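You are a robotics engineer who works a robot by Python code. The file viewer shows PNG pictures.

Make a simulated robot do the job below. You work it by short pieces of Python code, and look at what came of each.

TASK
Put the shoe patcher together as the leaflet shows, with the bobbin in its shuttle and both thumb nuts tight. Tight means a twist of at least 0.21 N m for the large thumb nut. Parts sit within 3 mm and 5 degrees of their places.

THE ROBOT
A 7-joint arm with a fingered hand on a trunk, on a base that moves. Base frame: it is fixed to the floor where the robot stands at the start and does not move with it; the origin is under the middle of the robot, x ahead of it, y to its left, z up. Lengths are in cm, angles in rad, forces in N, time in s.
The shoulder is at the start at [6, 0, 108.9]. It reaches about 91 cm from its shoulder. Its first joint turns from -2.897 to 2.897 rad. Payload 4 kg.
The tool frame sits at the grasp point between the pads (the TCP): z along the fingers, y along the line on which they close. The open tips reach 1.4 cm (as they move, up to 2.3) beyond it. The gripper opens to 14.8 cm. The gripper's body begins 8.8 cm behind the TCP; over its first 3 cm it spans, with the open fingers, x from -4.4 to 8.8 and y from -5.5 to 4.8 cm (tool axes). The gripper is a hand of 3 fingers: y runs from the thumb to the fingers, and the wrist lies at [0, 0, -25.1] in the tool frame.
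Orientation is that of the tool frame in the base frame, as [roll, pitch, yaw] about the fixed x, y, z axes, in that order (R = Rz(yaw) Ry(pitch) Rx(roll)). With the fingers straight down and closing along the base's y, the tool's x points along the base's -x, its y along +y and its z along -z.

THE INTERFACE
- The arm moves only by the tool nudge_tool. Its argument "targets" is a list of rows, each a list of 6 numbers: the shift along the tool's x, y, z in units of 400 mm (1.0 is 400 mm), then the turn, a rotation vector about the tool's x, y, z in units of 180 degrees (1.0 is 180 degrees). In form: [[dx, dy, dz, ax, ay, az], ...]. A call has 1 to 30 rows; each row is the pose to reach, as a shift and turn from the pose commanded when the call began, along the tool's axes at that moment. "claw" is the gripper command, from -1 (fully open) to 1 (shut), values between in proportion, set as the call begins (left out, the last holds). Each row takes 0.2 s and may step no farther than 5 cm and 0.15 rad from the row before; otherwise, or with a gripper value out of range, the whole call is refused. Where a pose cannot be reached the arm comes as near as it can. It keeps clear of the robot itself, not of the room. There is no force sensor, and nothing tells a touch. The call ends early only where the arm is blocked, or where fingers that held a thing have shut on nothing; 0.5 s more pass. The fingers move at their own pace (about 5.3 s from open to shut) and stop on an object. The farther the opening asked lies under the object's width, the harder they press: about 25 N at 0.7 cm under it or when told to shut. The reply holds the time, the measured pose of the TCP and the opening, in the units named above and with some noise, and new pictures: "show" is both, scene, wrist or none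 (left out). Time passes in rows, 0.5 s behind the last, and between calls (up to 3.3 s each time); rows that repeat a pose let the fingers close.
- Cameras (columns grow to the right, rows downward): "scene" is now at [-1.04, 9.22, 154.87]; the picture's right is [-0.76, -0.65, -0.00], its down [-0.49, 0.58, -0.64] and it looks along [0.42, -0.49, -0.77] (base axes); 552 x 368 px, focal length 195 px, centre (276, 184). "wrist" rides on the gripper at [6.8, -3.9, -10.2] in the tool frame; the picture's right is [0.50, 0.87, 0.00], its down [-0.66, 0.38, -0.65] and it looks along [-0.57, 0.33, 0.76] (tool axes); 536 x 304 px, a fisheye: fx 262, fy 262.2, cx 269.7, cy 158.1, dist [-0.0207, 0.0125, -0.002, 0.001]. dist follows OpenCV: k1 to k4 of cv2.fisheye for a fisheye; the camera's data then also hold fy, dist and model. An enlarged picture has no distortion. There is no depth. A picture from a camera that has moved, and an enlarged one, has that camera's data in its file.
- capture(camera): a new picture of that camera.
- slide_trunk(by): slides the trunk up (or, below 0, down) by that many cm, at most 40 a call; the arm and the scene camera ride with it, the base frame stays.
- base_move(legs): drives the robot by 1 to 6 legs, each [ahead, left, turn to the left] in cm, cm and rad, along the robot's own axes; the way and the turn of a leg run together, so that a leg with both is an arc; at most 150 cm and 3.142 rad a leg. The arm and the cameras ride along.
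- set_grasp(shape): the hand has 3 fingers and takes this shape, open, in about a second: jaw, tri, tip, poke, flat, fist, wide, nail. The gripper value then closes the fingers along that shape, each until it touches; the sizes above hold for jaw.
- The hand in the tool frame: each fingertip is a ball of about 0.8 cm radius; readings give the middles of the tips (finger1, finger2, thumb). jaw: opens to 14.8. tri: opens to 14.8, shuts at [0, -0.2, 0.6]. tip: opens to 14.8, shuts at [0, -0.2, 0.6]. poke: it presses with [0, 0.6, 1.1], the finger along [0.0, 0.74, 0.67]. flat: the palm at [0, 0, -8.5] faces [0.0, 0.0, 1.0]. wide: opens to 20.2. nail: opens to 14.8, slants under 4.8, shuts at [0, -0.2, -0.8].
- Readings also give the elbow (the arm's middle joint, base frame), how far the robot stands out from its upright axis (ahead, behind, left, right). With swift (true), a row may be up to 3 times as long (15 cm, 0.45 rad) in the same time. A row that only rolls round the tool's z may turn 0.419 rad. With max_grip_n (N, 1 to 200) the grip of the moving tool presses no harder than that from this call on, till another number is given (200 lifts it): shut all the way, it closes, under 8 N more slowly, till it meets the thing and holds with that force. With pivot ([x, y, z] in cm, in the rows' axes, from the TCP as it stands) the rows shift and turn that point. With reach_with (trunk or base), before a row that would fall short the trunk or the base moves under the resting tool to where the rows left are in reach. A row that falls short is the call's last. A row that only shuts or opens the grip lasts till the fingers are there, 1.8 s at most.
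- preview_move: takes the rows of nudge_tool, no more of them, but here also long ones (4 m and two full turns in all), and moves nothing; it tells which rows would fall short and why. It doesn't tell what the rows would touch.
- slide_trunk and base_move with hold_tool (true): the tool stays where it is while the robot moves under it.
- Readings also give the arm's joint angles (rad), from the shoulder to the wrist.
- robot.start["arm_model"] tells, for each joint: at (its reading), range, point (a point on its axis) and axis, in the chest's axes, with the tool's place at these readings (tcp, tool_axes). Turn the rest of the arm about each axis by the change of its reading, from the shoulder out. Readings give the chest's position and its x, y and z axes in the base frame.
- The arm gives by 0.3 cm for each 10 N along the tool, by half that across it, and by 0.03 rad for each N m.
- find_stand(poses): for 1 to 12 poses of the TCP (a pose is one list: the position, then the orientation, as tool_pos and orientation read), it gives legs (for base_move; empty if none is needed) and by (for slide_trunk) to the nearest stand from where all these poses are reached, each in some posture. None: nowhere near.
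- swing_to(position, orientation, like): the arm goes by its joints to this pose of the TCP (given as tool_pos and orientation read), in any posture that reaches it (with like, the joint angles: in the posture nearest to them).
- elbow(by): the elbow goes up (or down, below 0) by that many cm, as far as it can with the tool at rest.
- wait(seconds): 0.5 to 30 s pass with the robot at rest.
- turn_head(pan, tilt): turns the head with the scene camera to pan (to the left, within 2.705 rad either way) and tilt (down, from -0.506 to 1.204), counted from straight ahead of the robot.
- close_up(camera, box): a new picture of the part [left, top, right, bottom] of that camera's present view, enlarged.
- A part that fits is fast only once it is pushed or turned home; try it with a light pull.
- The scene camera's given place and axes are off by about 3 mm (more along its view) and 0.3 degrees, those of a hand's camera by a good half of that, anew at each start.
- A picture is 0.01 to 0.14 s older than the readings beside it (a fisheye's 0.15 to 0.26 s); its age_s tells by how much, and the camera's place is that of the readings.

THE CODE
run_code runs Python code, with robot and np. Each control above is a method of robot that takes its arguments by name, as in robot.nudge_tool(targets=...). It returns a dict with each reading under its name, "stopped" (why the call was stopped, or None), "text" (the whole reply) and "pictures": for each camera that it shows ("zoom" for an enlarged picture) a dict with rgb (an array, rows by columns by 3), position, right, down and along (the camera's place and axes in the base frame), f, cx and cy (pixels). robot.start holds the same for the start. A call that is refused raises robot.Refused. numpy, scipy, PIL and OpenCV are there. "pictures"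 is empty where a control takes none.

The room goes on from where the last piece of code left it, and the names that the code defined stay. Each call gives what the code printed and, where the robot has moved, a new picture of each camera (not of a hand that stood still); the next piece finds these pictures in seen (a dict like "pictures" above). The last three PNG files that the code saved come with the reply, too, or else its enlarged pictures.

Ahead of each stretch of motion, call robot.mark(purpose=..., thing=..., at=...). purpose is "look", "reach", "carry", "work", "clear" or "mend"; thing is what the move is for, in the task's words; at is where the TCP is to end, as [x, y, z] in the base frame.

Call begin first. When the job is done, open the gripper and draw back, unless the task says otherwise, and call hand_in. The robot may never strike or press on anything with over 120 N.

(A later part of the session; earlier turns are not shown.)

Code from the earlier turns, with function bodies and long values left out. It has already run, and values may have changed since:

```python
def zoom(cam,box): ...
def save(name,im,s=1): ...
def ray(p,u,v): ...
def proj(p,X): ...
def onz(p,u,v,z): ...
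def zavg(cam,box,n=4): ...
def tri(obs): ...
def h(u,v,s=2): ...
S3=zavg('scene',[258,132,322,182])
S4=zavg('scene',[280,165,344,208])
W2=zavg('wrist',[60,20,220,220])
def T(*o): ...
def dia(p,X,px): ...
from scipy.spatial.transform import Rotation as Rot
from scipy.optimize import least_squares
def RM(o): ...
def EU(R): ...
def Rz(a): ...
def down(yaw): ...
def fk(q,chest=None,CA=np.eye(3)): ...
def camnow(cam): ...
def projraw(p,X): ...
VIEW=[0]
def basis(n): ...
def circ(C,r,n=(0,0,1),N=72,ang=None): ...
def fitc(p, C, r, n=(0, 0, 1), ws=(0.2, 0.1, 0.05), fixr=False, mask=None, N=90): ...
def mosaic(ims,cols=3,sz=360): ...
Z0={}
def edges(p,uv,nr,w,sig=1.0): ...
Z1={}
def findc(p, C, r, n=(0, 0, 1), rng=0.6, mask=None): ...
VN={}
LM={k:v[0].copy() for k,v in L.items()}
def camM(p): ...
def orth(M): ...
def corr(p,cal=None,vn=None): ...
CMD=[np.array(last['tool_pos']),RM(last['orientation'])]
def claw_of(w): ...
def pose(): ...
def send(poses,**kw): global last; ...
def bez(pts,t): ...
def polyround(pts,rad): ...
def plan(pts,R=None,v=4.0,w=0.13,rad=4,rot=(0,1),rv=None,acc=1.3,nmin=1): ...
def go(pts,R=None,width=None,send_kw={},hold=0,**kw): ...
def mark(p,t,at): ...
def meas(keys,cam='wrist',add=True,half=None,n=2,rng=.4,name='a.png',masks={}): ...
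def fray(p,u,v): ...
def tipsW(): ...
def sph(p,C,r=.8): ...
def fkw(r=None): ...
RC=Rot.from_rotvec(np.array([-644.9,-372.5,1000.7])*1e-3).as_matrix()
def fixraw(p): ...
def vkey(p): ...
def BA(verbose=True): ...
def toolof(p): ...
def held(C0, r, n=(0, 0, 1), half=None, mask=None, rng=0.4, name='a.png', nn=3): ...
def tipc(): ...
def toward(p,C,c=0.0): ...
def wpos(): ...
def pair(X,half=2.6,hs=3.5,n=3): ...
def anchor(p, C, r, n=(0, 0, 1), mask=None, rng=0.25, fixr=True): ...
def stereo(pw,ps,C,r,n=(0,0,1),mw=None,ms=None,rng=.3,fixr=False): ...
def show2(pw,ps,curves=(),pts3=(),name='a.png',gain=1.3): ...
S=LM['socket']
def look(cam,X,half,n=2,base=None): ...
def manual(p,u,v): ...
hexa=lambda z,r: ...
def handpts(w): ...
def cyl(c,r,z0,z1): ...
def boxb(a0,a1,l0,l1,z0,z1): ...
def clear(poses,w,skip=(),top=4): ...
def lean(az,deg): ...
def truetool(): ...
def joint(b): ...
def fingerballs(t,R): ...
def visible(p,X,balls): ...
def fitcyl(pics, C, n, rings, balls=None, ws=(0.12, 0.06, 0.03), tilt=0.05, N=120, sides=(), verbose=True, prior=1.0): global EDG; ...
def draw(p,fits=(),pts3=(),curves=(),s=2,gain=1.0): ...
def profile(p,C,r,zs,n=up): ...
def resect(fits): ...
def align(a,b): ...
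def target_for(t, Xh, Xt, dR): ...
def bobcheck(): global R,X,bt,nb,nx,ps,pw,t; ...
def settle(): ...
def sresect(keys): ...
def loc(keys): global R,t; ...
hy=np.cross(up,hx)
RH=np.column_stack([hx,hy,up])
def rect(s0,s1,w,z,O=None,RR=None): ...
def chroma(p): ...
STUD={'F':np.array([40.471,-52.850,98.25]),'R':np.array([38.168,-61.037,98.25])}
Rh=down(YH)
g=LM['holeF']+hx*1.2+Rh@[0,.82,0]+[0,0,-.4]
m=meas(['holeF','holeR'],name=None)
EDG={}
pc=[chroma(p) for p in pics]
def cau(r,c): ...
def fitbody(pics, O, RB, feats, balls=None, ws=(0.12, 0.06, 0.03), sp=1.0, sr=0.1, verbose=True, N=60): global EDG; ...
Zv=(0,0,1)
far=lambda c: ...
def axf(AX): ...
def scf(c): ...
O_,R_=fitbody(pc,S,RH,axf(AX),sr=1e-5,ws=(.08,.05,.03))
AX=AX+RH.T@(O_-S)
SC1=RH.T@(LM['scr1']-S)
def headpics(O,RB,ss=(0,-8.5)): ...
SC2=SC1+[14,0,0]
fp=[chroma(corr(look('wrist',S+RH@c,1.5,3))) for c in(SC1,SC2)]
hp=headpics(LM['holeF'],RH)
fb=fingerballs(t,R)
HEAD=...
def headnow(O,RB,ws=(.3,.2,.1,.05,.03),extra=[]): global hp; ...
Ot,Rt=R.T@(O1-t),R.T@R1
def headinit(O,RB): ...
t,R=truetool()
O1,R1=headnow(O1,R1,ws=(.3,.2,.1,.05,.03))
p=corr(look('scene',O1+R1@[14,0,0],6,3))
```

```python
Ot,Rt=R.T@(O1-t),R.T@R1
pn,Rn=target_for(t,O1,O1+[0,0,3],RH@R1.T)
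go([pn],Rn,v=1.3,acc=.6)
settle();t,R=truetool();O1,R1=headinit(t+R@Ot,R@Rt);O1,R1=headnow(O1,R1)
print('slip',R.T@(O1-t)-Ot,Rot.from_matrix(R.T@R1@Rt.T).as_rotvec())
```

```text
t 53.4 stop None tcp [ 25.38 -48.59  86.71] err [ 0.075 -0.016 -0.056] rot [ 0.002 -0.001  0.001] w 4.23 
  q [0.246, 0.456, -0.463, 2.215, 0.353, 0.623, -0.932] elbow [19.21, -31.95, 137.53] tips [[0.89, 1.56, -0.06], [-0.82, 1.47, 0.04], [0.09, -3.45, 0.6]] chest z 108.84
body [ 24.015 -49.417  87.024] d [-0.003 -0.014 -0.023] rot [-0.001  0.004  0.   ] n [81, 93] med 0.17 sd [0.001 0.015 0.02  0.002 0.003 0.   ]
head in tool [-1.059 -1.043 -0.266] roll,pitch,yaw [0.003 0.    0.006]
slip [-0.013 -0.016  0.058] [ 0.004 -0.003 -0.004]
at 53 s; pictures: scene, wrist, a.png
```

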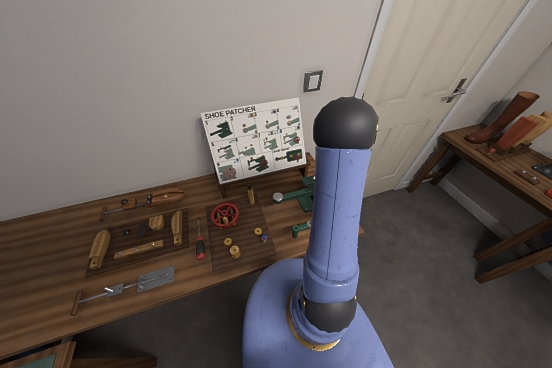

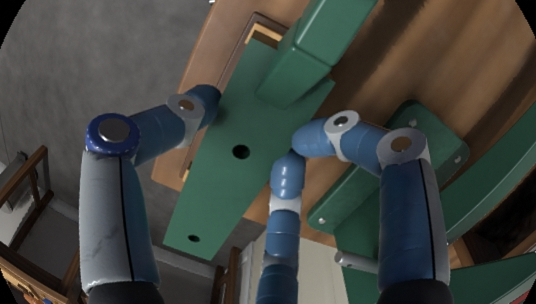

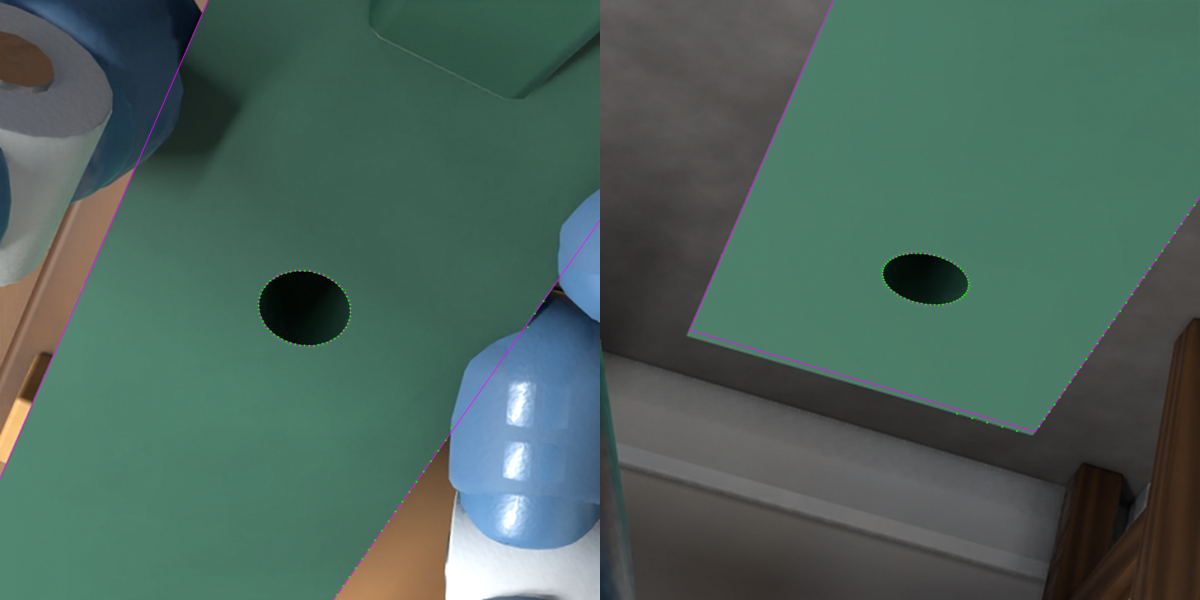

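```python
HEAD[3]=('l',(-10.8,-1.8,0),(-10.8,1.8,0),'wrist');HEAD.append(('l',(-10.5,2,0),(4.8,2,0),'wrist'))
settle();t,R=truetool();O1,R1=headnow(O1,R1,ws=(.1,.05,.03));Ot,Rt=R.T@(O1-t),R.T@R1
last=robot.wait(seconds=1.0);VIEW[0]+=1;print(last['clock'],last['fingertips'],last['width'])
t,R=truetool();O1,R1=headnow(t+R@Ot,R@Rt,ws=(.1,.05,.03));print('slip',R.T@(O1-t)-Ot,Rot.from_matrix(R.T@R1@Rt.T).as_rotvec())
EDG={};save('b.png',draw(corr(look('wrist',t+R@[0,1.3,0],2.2,3)),gain=1.5))
```

```text
body [ 24.015 -49.397  87.049] d [0.    0.02  0.026] rot [0.002 0.003 0.   ] n [109, 131] med 0.24 sd [0.001 0.005 0.007 0.001 0.002 0.   ]
head in tool [-1.039 -1.05  -0.291] roll,pitch,yaw [ 0.007 -0.001  0.006]
54.4 [[0.89, 1.56, -0.06], [-0.82, 1.47, 0.04], [0.09, -3.45, 0.6]] 4.25
body [ 23.994 -49.383  87.04 ] d [-0.012  0.     0.001] rot [-0.002 -0.    -0.001] n [107, 131] med 0.22 sd [0.001 0.005 0.007 0.001 0.002 0.   ]
head in tool [-1.042 -1.062 -0.291] roll,pitch,yaw [0.006 0.    0.007]
slip [-0.004 -0.012 -0.001] [-0.001 -0.001  0.001]
at 54 s; pictures: scene, wrist, a.png, b.png
```

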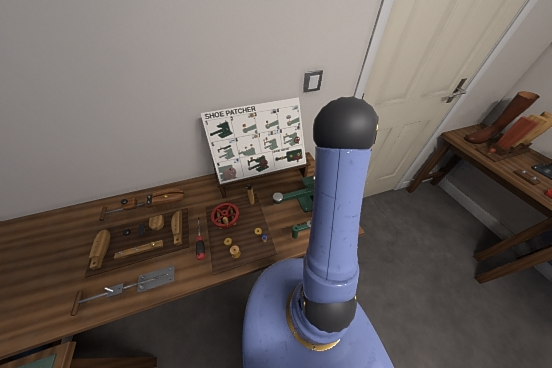

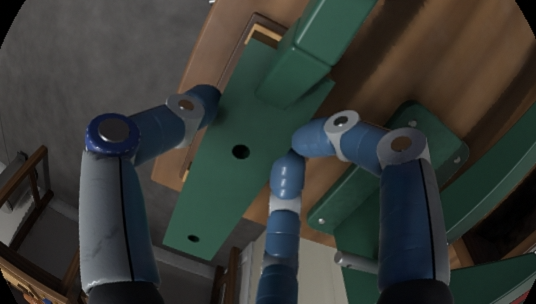

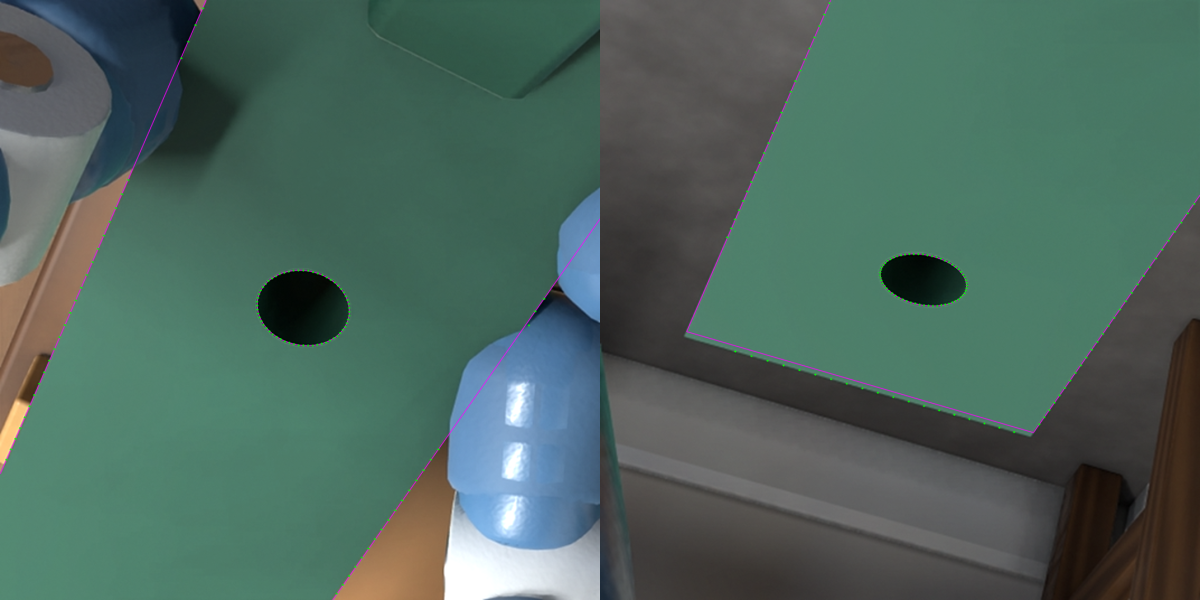

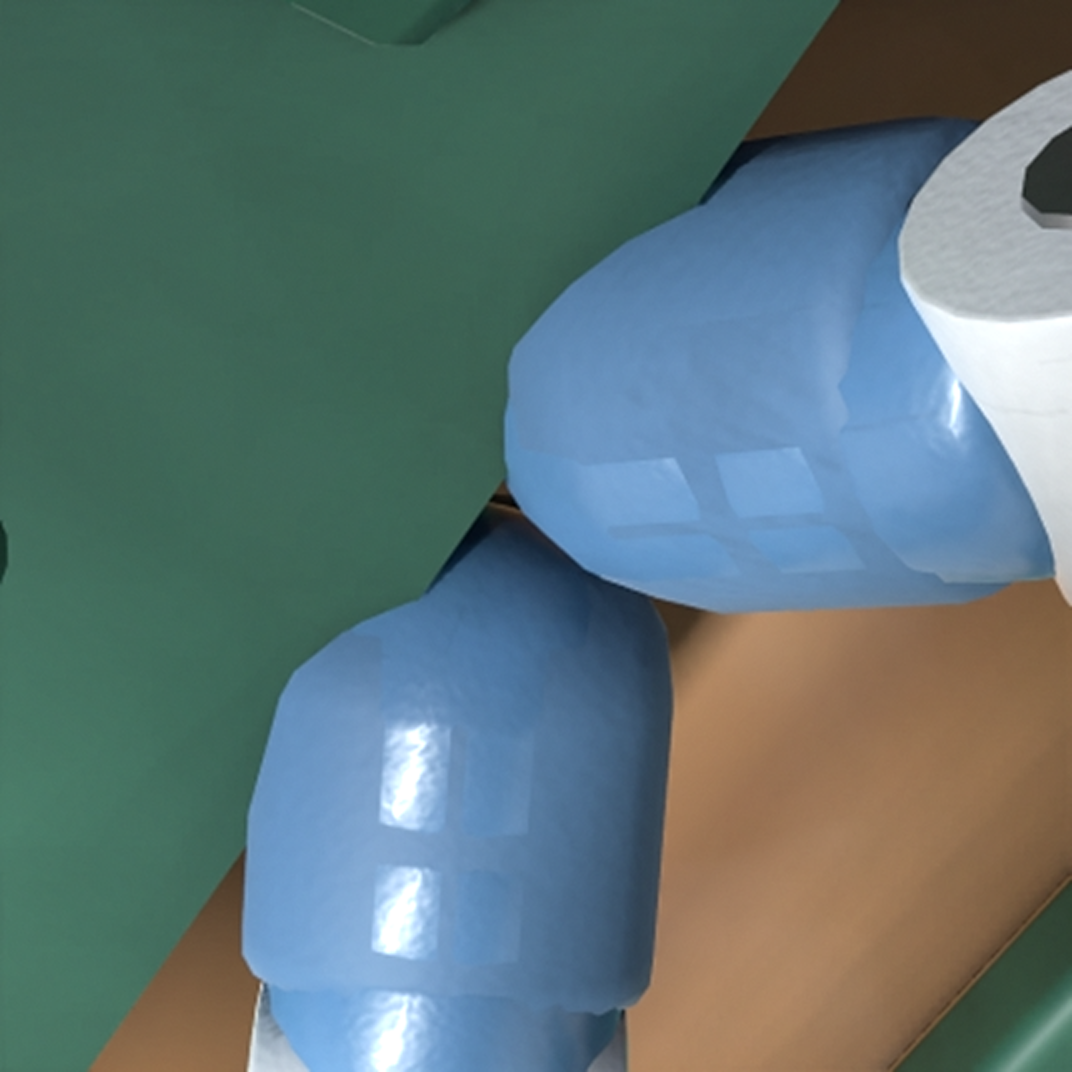

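```python
HEAD[3]=('l',(-10.9,-1.8,0),(-10.9,1.8,0),'wrist')
c2=RH.T@(onz(corr(S4),*h(199,175),LM['scr1'][2])-S);print(c2)
O_,R_=fitbody([chroma(corr(S4)),chroma(corr(S3)),chroma(corr(W2))],S,RH,scf(c2),sr=1e-5,ws=(.1,.05,.03));SC2=c2+RH.T@(O_-S);print(SC2)
O1,R1=headnow(O1,R1,ws=(.05,.03));Ot,Rt=R.T@(O1-t),R.T@R1
tt=CMD[0]+[-.02,-.35,-.12]   # true place of the tool at this yaw
pn,Rn=target_for(tt,tt+R@Ot,STUD['F']+[0,0,2.2+.6],RH@R1.T)
c0=CMD[0].copy()
ps_=plan([[c0[0]+1,c0[1]-.3,pn[2]+1.6],pn+[0,0,1.6],pn],Rn,rad=[7,1.6],v=2.4,acc=.45);print(len(ps_),pn,send(ps_,preview=True))
send(ps_)
settle();t,R=truetool();O1,R1=headinit(t+R@Ot,R@Rt);O1,R1=headnow(O1,R1)
print('slip',R.T@(O1-t)-Ot,Rot.from_matrix(R.T@R1@Rt.T).as_rotvec())
```

```text
[-12.764   4.09   -8.369]
body [ 44.942 -37.583  87.85 ] d [ 0.147 -0.145 -0.103] rot [-0. -0.  0.] n [46, 46, 46] med 0.61 sd [0.006 0.004 0.007 0.    0.    0.   ]
[-12.865   3.909  -8.472]
body [ 23.994 -49.383  87.041] d [-0.     0.     0.001] rot [-0.    -0.001  0.   ] n [107, 112] med 0.19 sd [0.001 0.006 0.009 0.001 0.003 0.   ]
head in tool [-1.042 -1.062 -0.292] roll,pitch,yaw [ 0.005 -0.     0.007]
18 [ 41.81  -51.814 100.873] every row is in reach
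fingertips at the last pose, as now bent (base frame): [[43.6, -51.5, 100.8], [43.0, -53.1, 100.7], [38.6, -50.8, 100.4]]
t 58.4 stop None tcp [ 41.89 -51.96 100.79] err [ 0.08  -0.146 -0.083] rot [-0.001  0.     0.001] w 4.29 
  q [0.08, 0.534, -0.49, 1.538, 0.278, 1.211, -0.581] elbow [22.71, -29.94, 136.4] tips [[0.97, 1.41, 0.15], [-0.82, 1.35, -0.02], [-0.06, -3.5, 0.59]] chest z 108.85
body [ 40.442 -52.656 101.129] d [-0.003 -0.097 -0.135] rot [-0.006  0.012 -0.001] n [108, 107] med 0.2 sd [0.001 0.006 0.009 0.001 0.003 0.   ]
head in tool [-1.019 -1.151 -0.322] roll,pitch,yaw [ 0.012  0.041 -0.005]
slip [ 0.023 -0.089 -0.03 ] [ 0.008 -0.038  0.005]
at 58 s; pictures: scene, wrist, a.png
```

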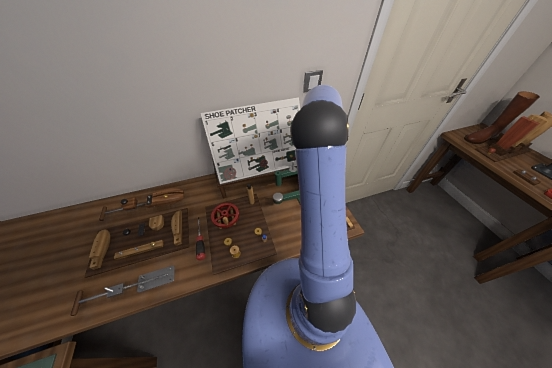

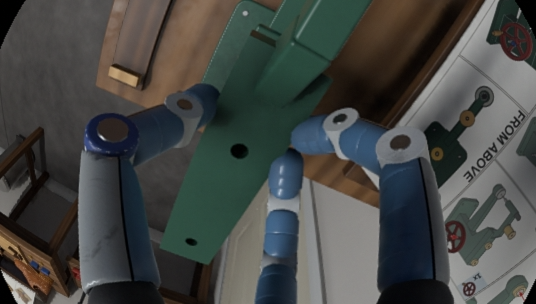

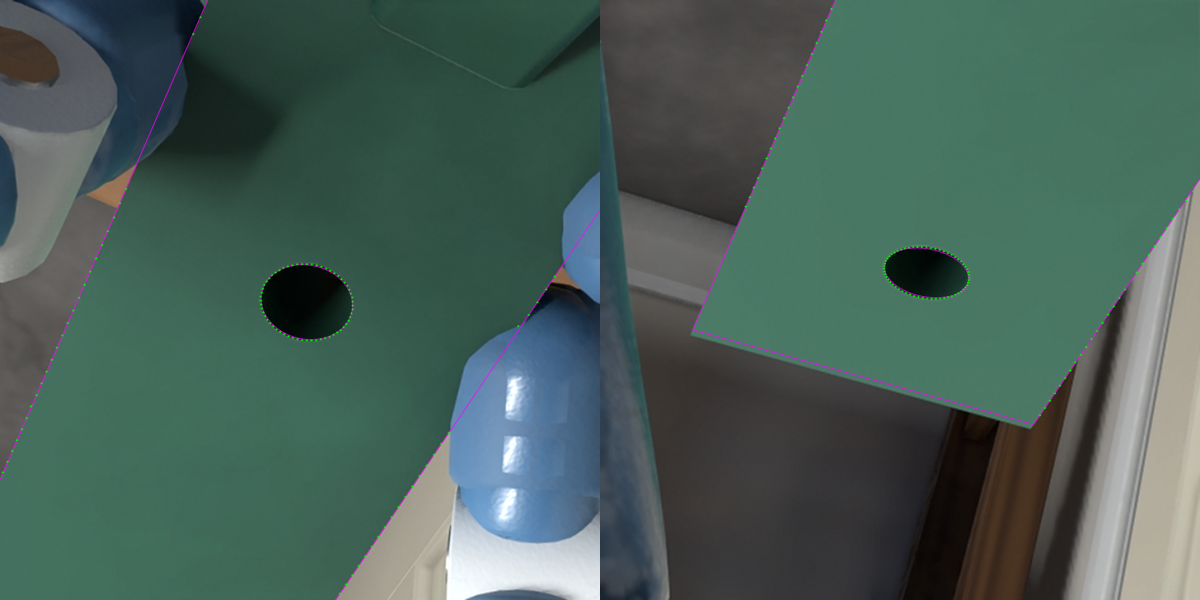

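```python
sresect(['nutA','nutB','hub','spool2','cap2'])
settle();t,R=truetool();O1,R1=headnow(O1,R1,ws=(.1,.05,.03));EDG={}
pn_=corr(look('wrist',S+RH@[-12,1.5,6.7],2.2,4));p2=corr(look('wrist',S+RH@SC2,2,4));p3=corr(look('wrist',S+RH@[-22,4,0],6,4))
pS=corr(look('scene',O1+R1@[13.5,0,0],5,4))
fr=[rect(-26.9,-11,2,6.7,S,RH),circ(S+RH@SC2,.3),circ(LM['axle'],.47,hy),circ(LM['scr1'],.3)]
save('a.png',mosaic([draw(p,curves=fr+[rect(-10.9,5,2,0,O1,R1)],gain=1.8) for p in(pn_,p2,p3)]+[draw(pS,curves=[circ(O1+R1@[16,0,2.8],.425,R1[:,2]),circ(O1+R1@[10,0,2.6],1.4,R1[:,2])],gain=1.3)],2,736))
save('b.png',mosaic([draw(corr(p),curves=fr,gain=1.4) for p in(Z1['studF'][0],Z1['studF'][1],Z0['studF'][0],Z0['studR'][1])],2,736))
```

```text
scene shift [ 0.027 -0.003 -0.014] res 0.012
body [ 40.442 -52.652 101.135] d [0.001 0.004 0.006] rot [ 0. -0.  0.] n [108, 106] med 0.21 sd [0.001 0.007 0.009 0.001 0.003 0.   ]
head in tool [-1.015 -1.152 -0.328] roll,pitch,yaw [ 0.012  0.04  -0.004]
at 58 s; pictures: a.png, b.png
```

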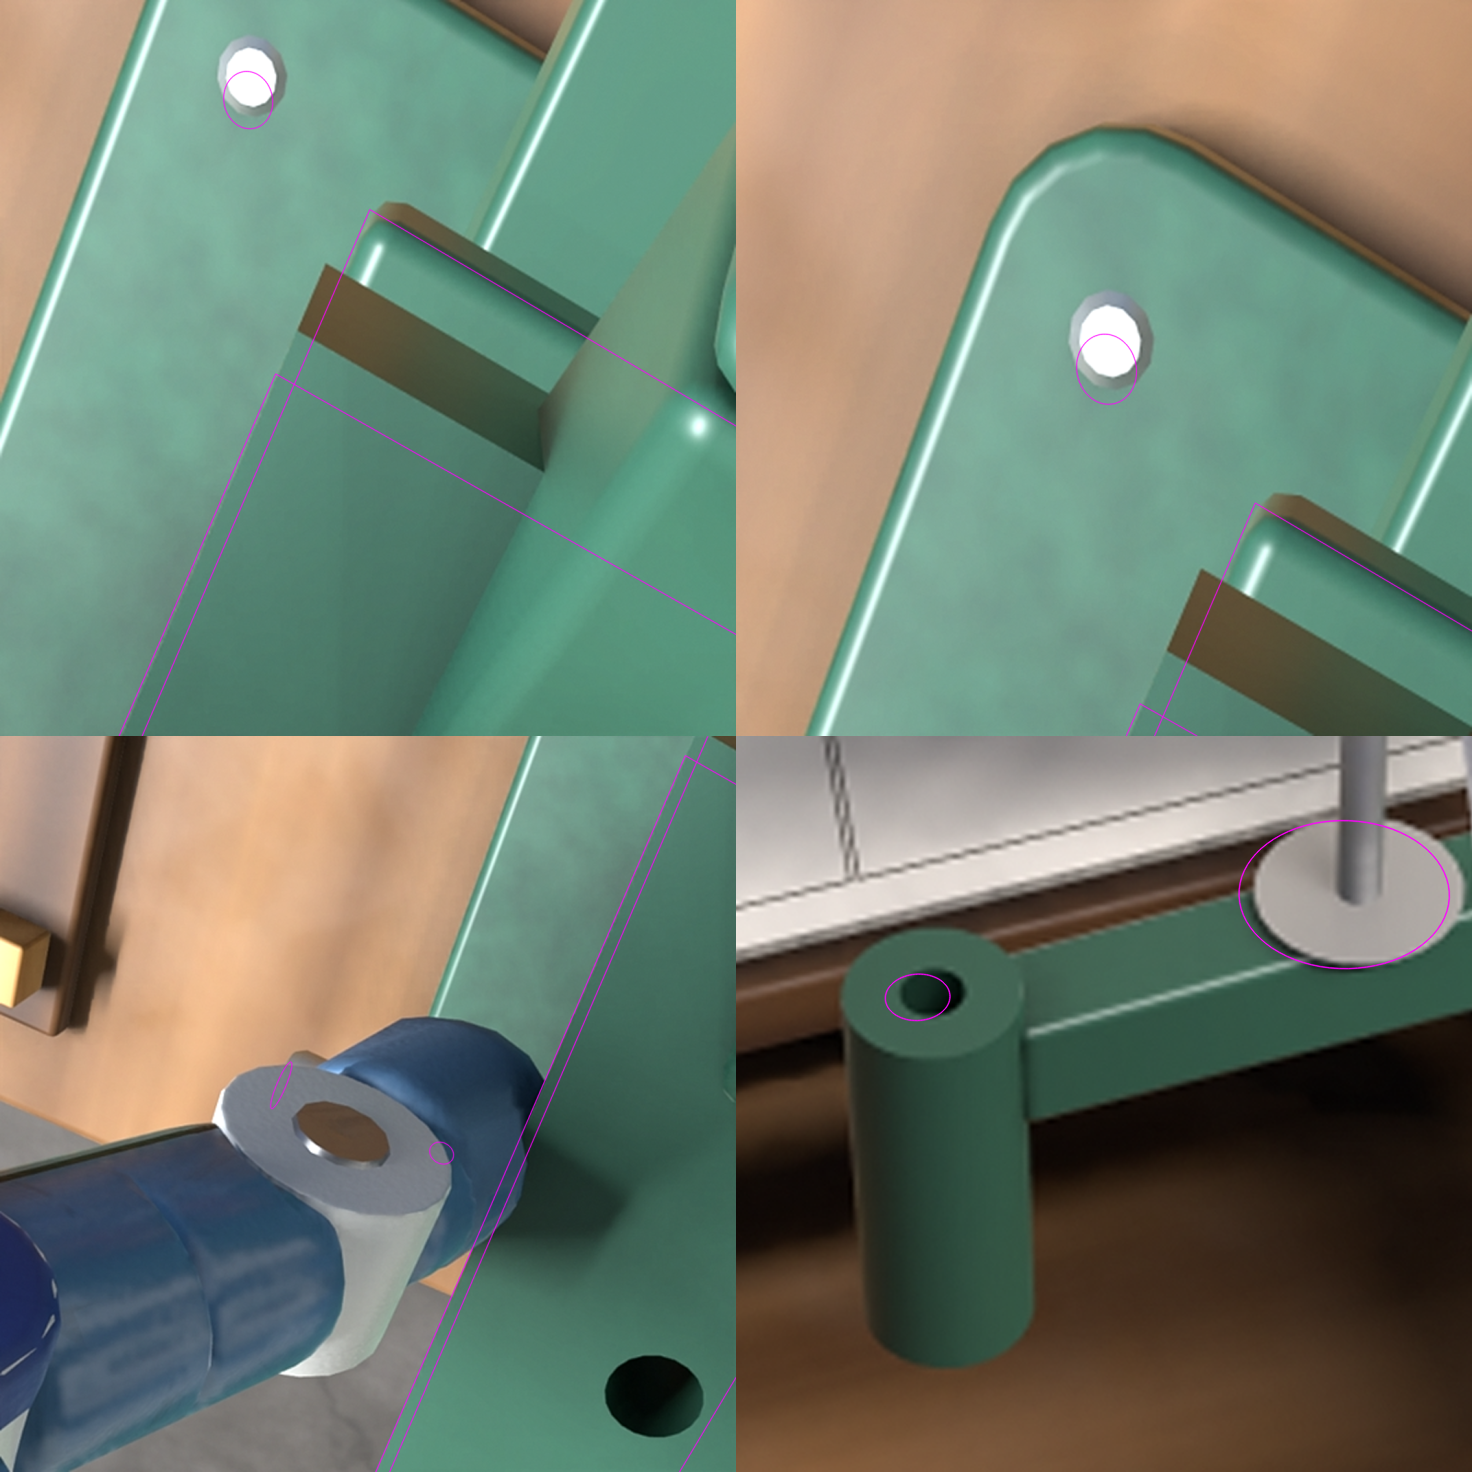

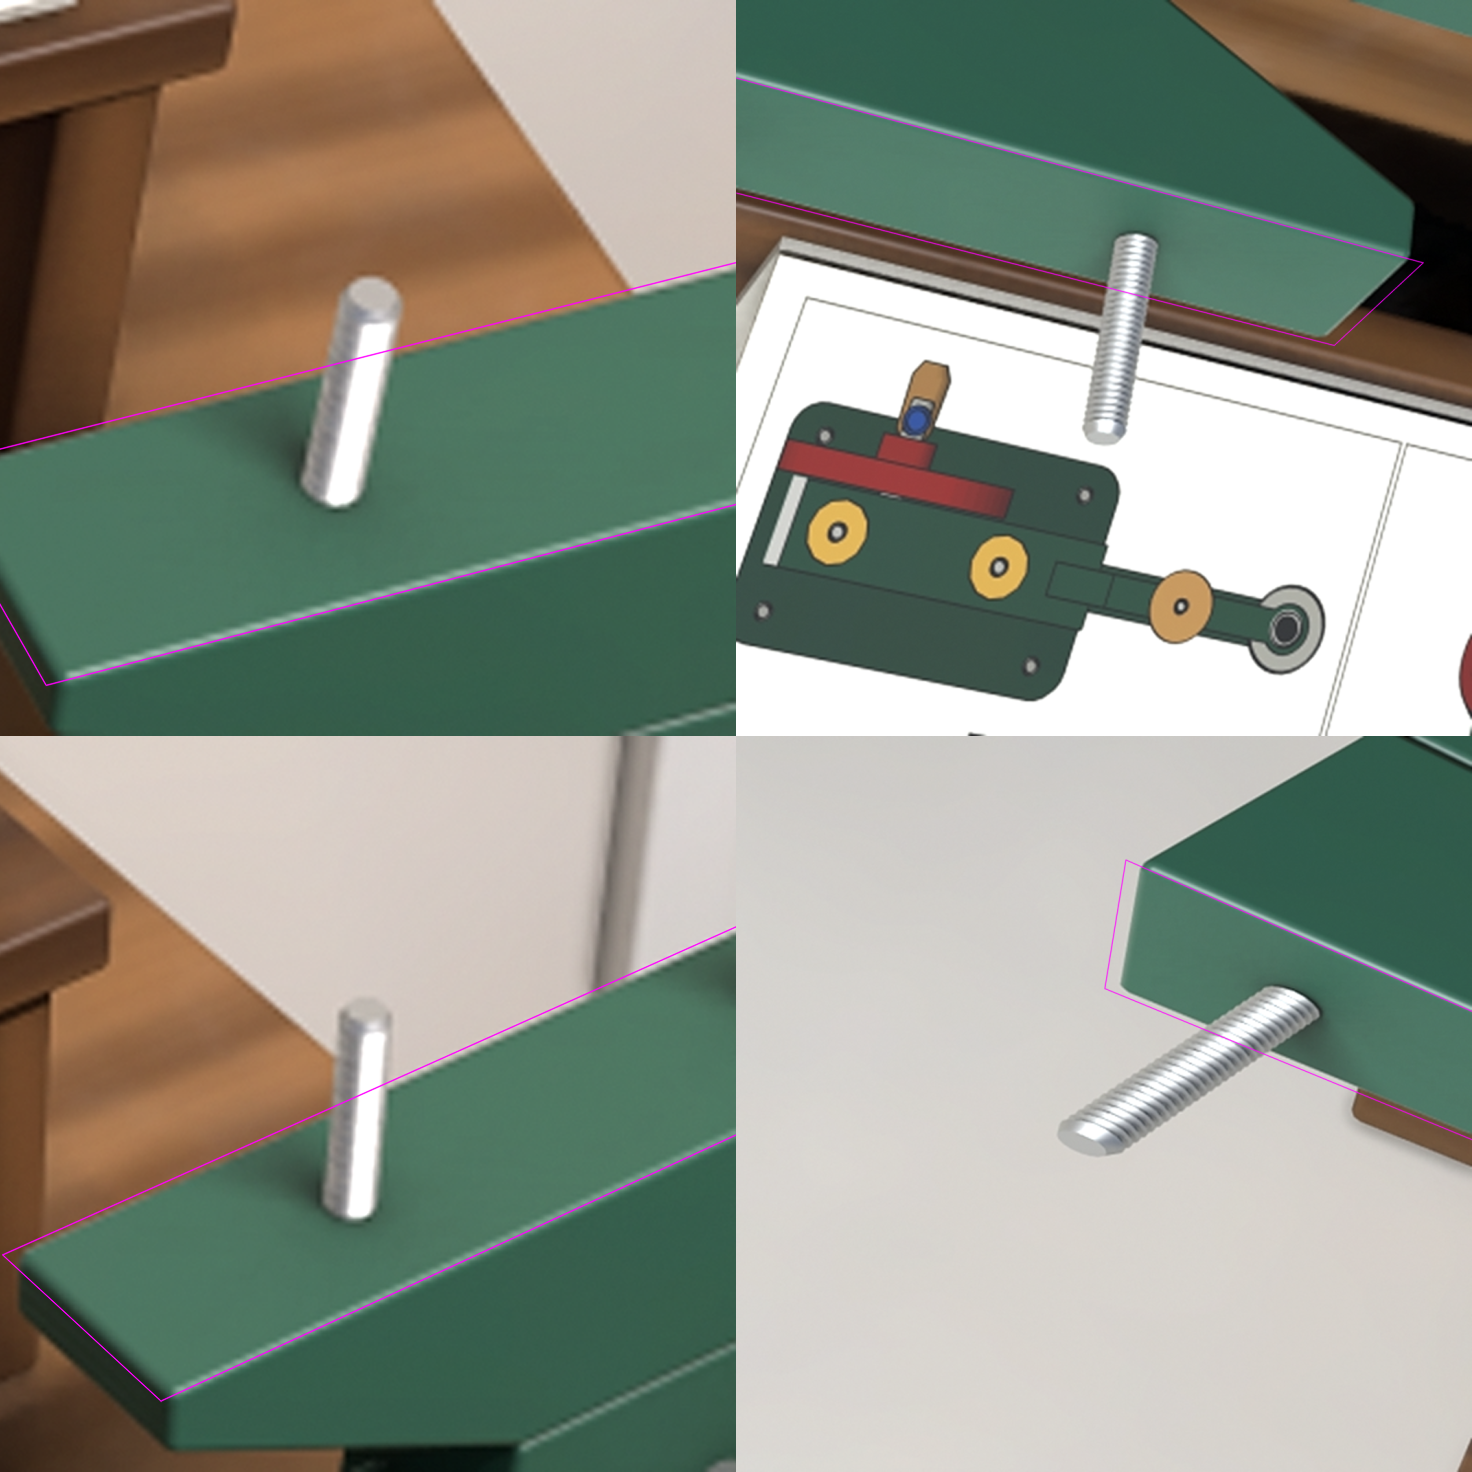

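```python
def gather(p,O,RB,feats,balls,w,N=60):
    th=np.linspace(0,2*np.pi,N,endpoint=False);cb=RB.T@(p['position']-O);Ml=[];Tl=[]
    for ft in feats:
        if isinstance(ft[-1],str) and ft[-1]!=p['cam']: continue
        if ft[0]=='c':
            c,n,r,fc=np.array(ft[1],float),np.array(ft[2],float),ft[3],ft[4];a,b=basis(n);U=np.outer(np.cos(th),a)+np.outer(np.sin(th),b)
            v=cb-c;v-=n*(v@n);v/=np.linalg.norm(v);mk=np.ones(N,bool) if fc is None else (fc(U,v) if callable(fc) else U@v>fc)
            Ml.append((c+r*U)[mk]);Tl.append(np.cross(n,U)[mk])
        else:
            a,b=np.array(ft[1],float),np.array(ft[2],float);Ln=np.linalg.norm(b-a);n=(b-a)/Ln;K=max(8,int(Ln*6));pts=np.linspace(a,b,K)
            if ft[0]=='l': Ml.append(pts);Tl.append(np.tile(n,(K,1)))
            else:
                r=ft[3];v=cb-a;v-=n*(v@n);vd=np.linalg.norm(v);v/=vd;cs=r/vd
                for sg in(1,-1): Ml.append(pts+r*(v*cs+sg*np.cross(n,v)*np.sqrt(1-cs*cs)));Tl.append(np.tile(n,(K,1)))
    if not Ml: return None
    M=np.vstack(Ml);Tm=np.vstack(Tl);X=M@RB.T+O;dep=(X-p['position'])@p['along']
    uv=proj(p,X);Hh,Ww=p['rgb'].shape[:2];ok=(dep>1)&(uv[:,0]>0)&(uv[:,0]<Ww)&(uv[:,1]>0)&(uv[:,1]<Hh)
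    if balls is not None: ok&=visible(p,X,balls)
    if ok.sum()<3: return None
    M,Tm,X,uv,dep=M[ok],Tm[ok],X[ok],uv[ok],dep[ok]
    sc=p['f']/np.median(dep);sig=round(max(1.0,p['f']/(1170 if p['cam']=='scene' else 1570)*0.8),1)
    tg=proj(p,X+.01*Tm@RB.T)-uv;nr=np.stack([tg[:,1],-tg[:,0]],1);nr/=np.linalg.norm(nr,axis=1)[:,None]
    e,g=edges(p,uv,nr,max(2.5*sig,w*sc),sig);ok=g>.4
    return M[ok],e[ok],nr[ok],sc*(.008 if p['cam']=='wrist' else .014)
def joint_fit(items,O,RB,ws=(.3,.2,.1,.05,.03),sr=.1,spc=.2,useballs=True,name='a.png',gain=1.4,sz=500):
    # items: (picture, feats, moving?) ; static feats are in (S,RH). Solves body pose and wrist camera pose.
    global t,R,EDG
    key=('wrist',VIEW[0]);x=np.r_[np.zeros(6),VN.get(key,np.zeros(6))]
    def cam(p,y):
        if p['cam']!='wrist': return p
        q=corr(p,vn=y[6:]);p.update({k:q[k] for k in('position','right','down','along')});return p
    def bp(mv,y): return (O+y[:3],Rot.from_rotvec(y[3:6]).as_matrix()@RB) if mv else (S,RH)
    pwr=[p for p,_,_ in items if p['cam']=='wrist'][0]
    for w in ws:
        t,R=toolof(cam(pwr,x));fb=fingerballs(t,R) if useballs else None
        data=[(p,mv,gather(cam(p,x),*bp(mv,x),ft,fb,w)) for p,ft,mv in items];data=[d for d in data if d[2] is not None]
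        def fd(y):
            o=[]
            for p,mv,(M,e,nr,s) in data:
                Ob,Rb_=bp(mv,y);o.append(np.sum((proj(cam(p,y),M@Rb_.T+Ob)-e)*nr,1)/s)
            return o
        s=least_squares(lambda y:np.r_[cau(np.concatenate(fd(y)),max(1,w/.025)),y[:3]/1,y[3:6]/sr,y[6:9]/spc,(RC@y[9:])/[.0008,.0008,.003]],x,x_scale=[.01]*3+[.001]*3+[.01]*3+[.001]*3);x=s.x
    r=fd(x);VN[key]=x[6:];t,R=toolof(pwr)
    sd=np.sqrt(np.diag(np.linalg.pinv(s.jac.T@s.jac)))
    print('joint d',x[:3],'rot',x[3:6],'cam',x[6:9],RC@x[9:]*1e3,'sd',sd[:6],'\n  n',[len(a) for a in r],'med',[round(float(np.median(abs(a))),2) if len(a) else None for a in r],'true-cmd',t-CMD[0])
    EDG={}
    for p,mv,g in data: EDG[id(p)]=np.vstack([EDG.get(id(p),np.zeros((0,2))),g[1]])
    if name:
        un={id(p):p for p,_,_ in items};save(name,mosaic([draw(p,gain=gain) for p in un.values()],min(3,len(un)),sz))
    return bp(True,x)
for p in(S4,S3,W2):
    O_,R_=fitbody([chroma(corr(p))],S,RH,scf([-12.75,4,-8.369]),sr=1e-5,sp=np.array([1,1,1e-4]),ws=(.1,.05,.03),verbose=False);print(RH.T@(O_-S))
HEAD=[('c',(0,0,0),Zv,.451,None),('c',(-8.5,0,0),Zv,.451,None),('l',(-10.5,-2,0),(4.8,-2,0),'wrist'),('l',(-10.5,2,0),(5.2,2,0),'wrist'),('c',(10.005,0,2.6),Zv,1.40,-.8),('c',(16.01,0,2.8),Zv,.425,None)]
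SC2=np.array([-12.72,4.0,-8.369])
def headjoint(O,RB,ws=(.3,.2,.1,.05,.03)):
    it=[(p,HEAD,True) for p in headpics(O,RB)]+[(corr(look('wrist',O+RB@[4,2,0],1.5,3)),HEAD,True)]
    it+=[(corr(look('scene',O+RB@c,2.6,4)),HEAD,True) for c in([16,0,2.8],[10,0,2.6])]+[(chroma(corr(look('wrist',S+RH@SC2,1.5,4))),scf(SC2)[1:]+[('c',SC2-[0,0,.15],Zv,.41,far(.1))],False)]
    O,RB=joint_fit(it,O,RB,ws)
    print('F',RH.T@(O+RB@[0,0,-2.2]-STUD['F']),'R',RH.T@(O+RB@[-8.5,0,-2.2]-STUD['R']),'rpy',Rot.from_matrix(RB@RH.T).as_rotvec()@RH,'in tool',R.T@(O-t))
    return O,RB
O1,R1=headjoint(O1,R1)
```

```text
[-0.057 -0.025 -0.   ]
[-0.053 -0.031  0.   ]
[-0.104  0.029 -0.   ]
joint d [-0.084 -0.175  0.022] rot [ 0.003 -0.002  0.001] cam [-0.159  0.177  0.059] [-0.418  4.209 -1.957] sd [0.012 0.009 0.019 0.001 0.002 0.001] 
  n [109, 107, 19, 87, 108, 60] med [0.22, 0.26, 0.47, 0.15, 0.15, 1.11] true-cmd [-0.058 -0.369 -0.045]
F [-0.089  0.138  0.708] R [-0.079  0.159  1.022] rpy [ 0.011  0.037 -0.003] in tool [-1.023 -1.148 -0.317]
at 58 s; pictures: a.png
```

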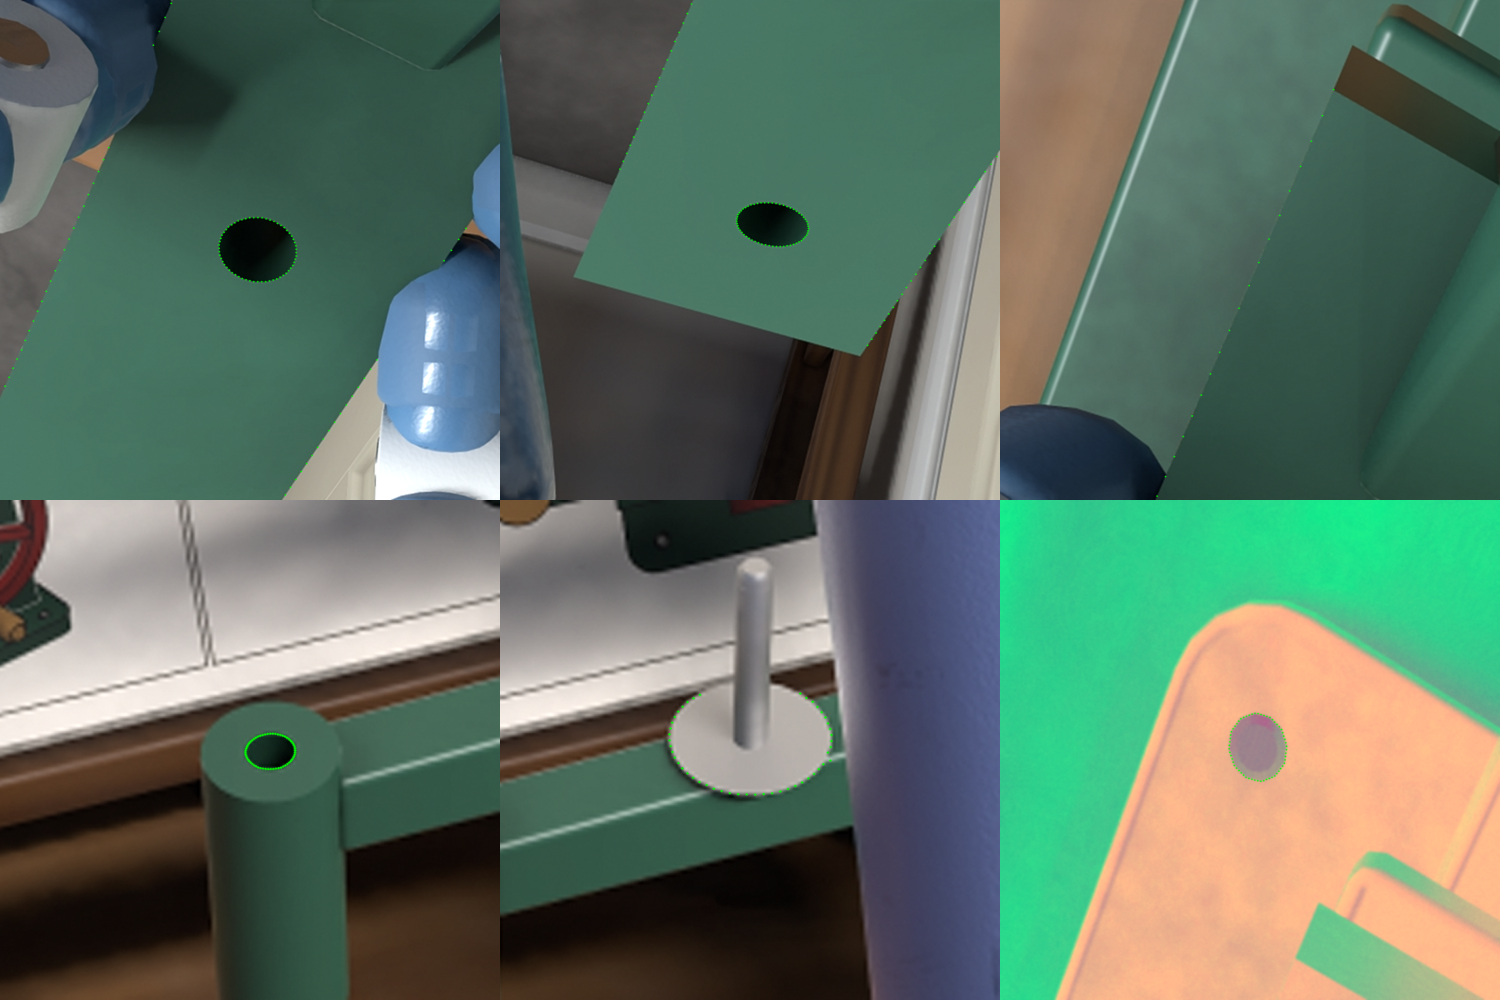

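```python
SC2=np.array([-12.81,4.0,-8.369])
O1,R1=headjoint(O1,R1,ws=(.15,.1,.05,.03));Ot,Rt=R.T@(O1-t),R.T@R1;vprev=VN['wrist',VIEW[0]];dprev=t-CMD[0]
pn,Rn=target_for(t,O1,STUD['F']+[0,0,2.2+.2],RH@R1.T)
go([pn],Rn,v=.3,w=.015,acc=.3)
def predict():
    # start the camera from the command plus the last known offset
    global t,R
    settle();p=look('wrist',pose()[0],3,1);t0,R=toolof(corr(p,vn=np.zeros(6)))
    VN['wrist',VIEW[0]]=np.r_[camM(p).T@(CMD[0]+dprev-t0),0,0,0];t=CMD[0]+dprev
predict();sresect(['nutA','nutB','hub','cap2'])
O1,R1=headjoint(t+R@Ot,R@Rt)
```

```text
joint d [-0.002 -0.028 -0.017] rot [-0.002  0.004 -0.003] cam [-0.125  0.159  0.092] [0.032 1.002 0.505] sd [0.012 0.009 0.018 0.001 0.002 0.001] 
  n [111, 105, 20, 90, 108, 60] med [0.16, 0.16, 0.13, 0.14, 0.15, 1.05] true-cmd [-0.057 -0.402 -0.064]
F [-0.124  0.14   0.692] R [-0.112  0.185  1.031] rpy [ 0.014  0.04  -0.006] in tool [-1.024 -1.149 -0.316]
t 59.6 stop None tcp [ 42.09 -51.94 100.33] err [ 0.162 -0.15  -0.109] rot [-0.001 -0.005  0.001] w 4.3 
  q [0.112, 0.539, -0.473, 1.539, 0.316, 1.21, -0.62] elbow [22.64, -30.85, 136.16] tips [[0.97, 1.41, 0.15], [-0.82, 1.35, -0.02], [-0.06, -3.5, 0.59]] chest z 108.85
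scene shift [-0.012 -0.002  0.016] res 0.007
joint d [-0.029  0.028  0.122] rot [ 0.001  0.005 -0.003] cam [-0.21   0.137  0.009] [ 1.966 -2.757  4.508] sd [0.012 0.01  0.019 0.001 0.002 0.001] 
  n [102, 104, 20, 89, 107, 60] med [0.24, 0.14, 0.52, 0.12, 0.15, 1.14] true-cmd [-0.081 -0.398  0.024]
F [0.016 0.038 0.317] R [0.021 0.055 0.326] rpy [ 0.001  0.001 -0.002] in tool [-1.006 -1.159 -0.343]
at 60 s; pictures: scene, wrist, a.png
```

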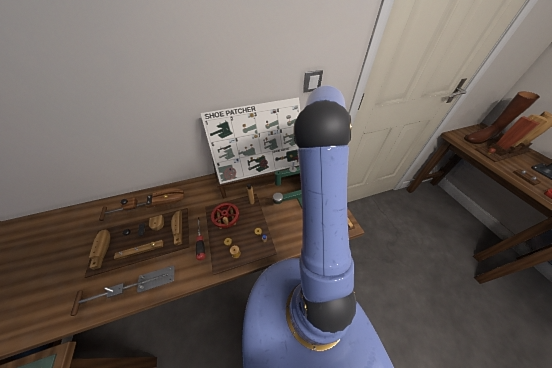

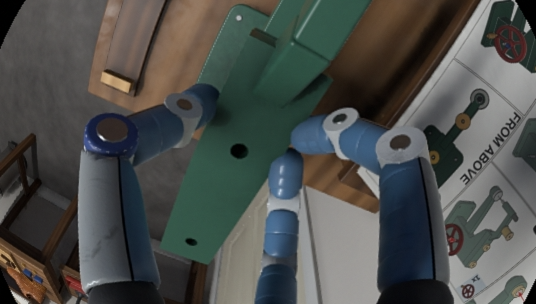

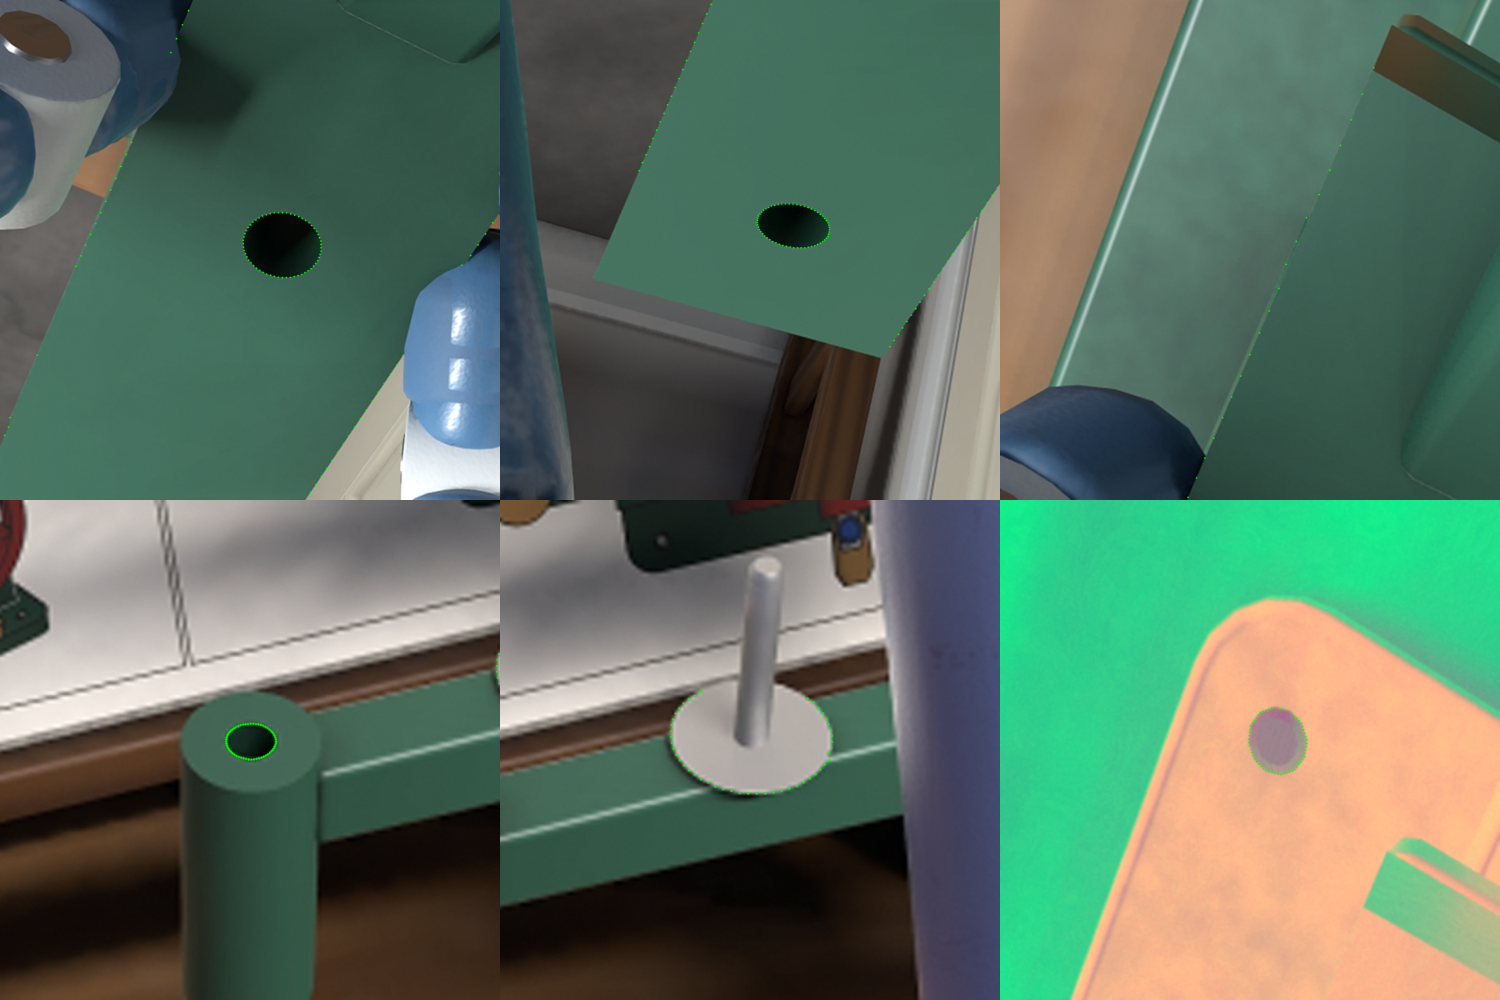

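```python
Ot,Rt=R.T@(O1-t),R.T@R1;dprev=t-CMD[0]
c0=CMD[0].copy();d=RH@[-.018,-.045,0]
send([(c0+d+[0,0,-z],CMD[1]) for z in(.15,.4,.65,.9)])
predict();O1,R1=headjoint(t+R@Ot,R@Rt)
```

```text
t 60.7 stop None tcp [ 42.04 -51.97  99.44] err [ 0.073 -0.15  -0.099] rot [-0.001 -0.005  0.001] w 4.34 
  q [0.117, 0.552, -0.468, 1.55, 0.321, 1.19, -0.627] elbow [22.83, -31.02, 135.74] tips [[0.97, 1.41, 0.15], [-0.99, 1.37, 0.06], [0.02, -3.6, 0.51]] chest z 108.85
joint d [-0.02   0.005  0.027] rot [0.003 0.005 0.001] cam [-0.217  0.168  0.083] [-0.13   0.726 -0.711] sd [0.012 0.01  0.018 0.001 0.002 0.001] 
  n [114, 100, 19, 90, 108, 60] med [0.5, 0.23, 2.19, 0.23, 0.24, 0.96] true-cmd [-0.07  -0.432 -0.001]
F [ 0.002  0.015 -0.563] R [ 0.007 -0.011 -0.596] rpy [ 0.003 -0.004  0.003] in tool [-0.973 -1.203 -0.39 ]
at 61 s; pictures: scene, wrist, a.png
```

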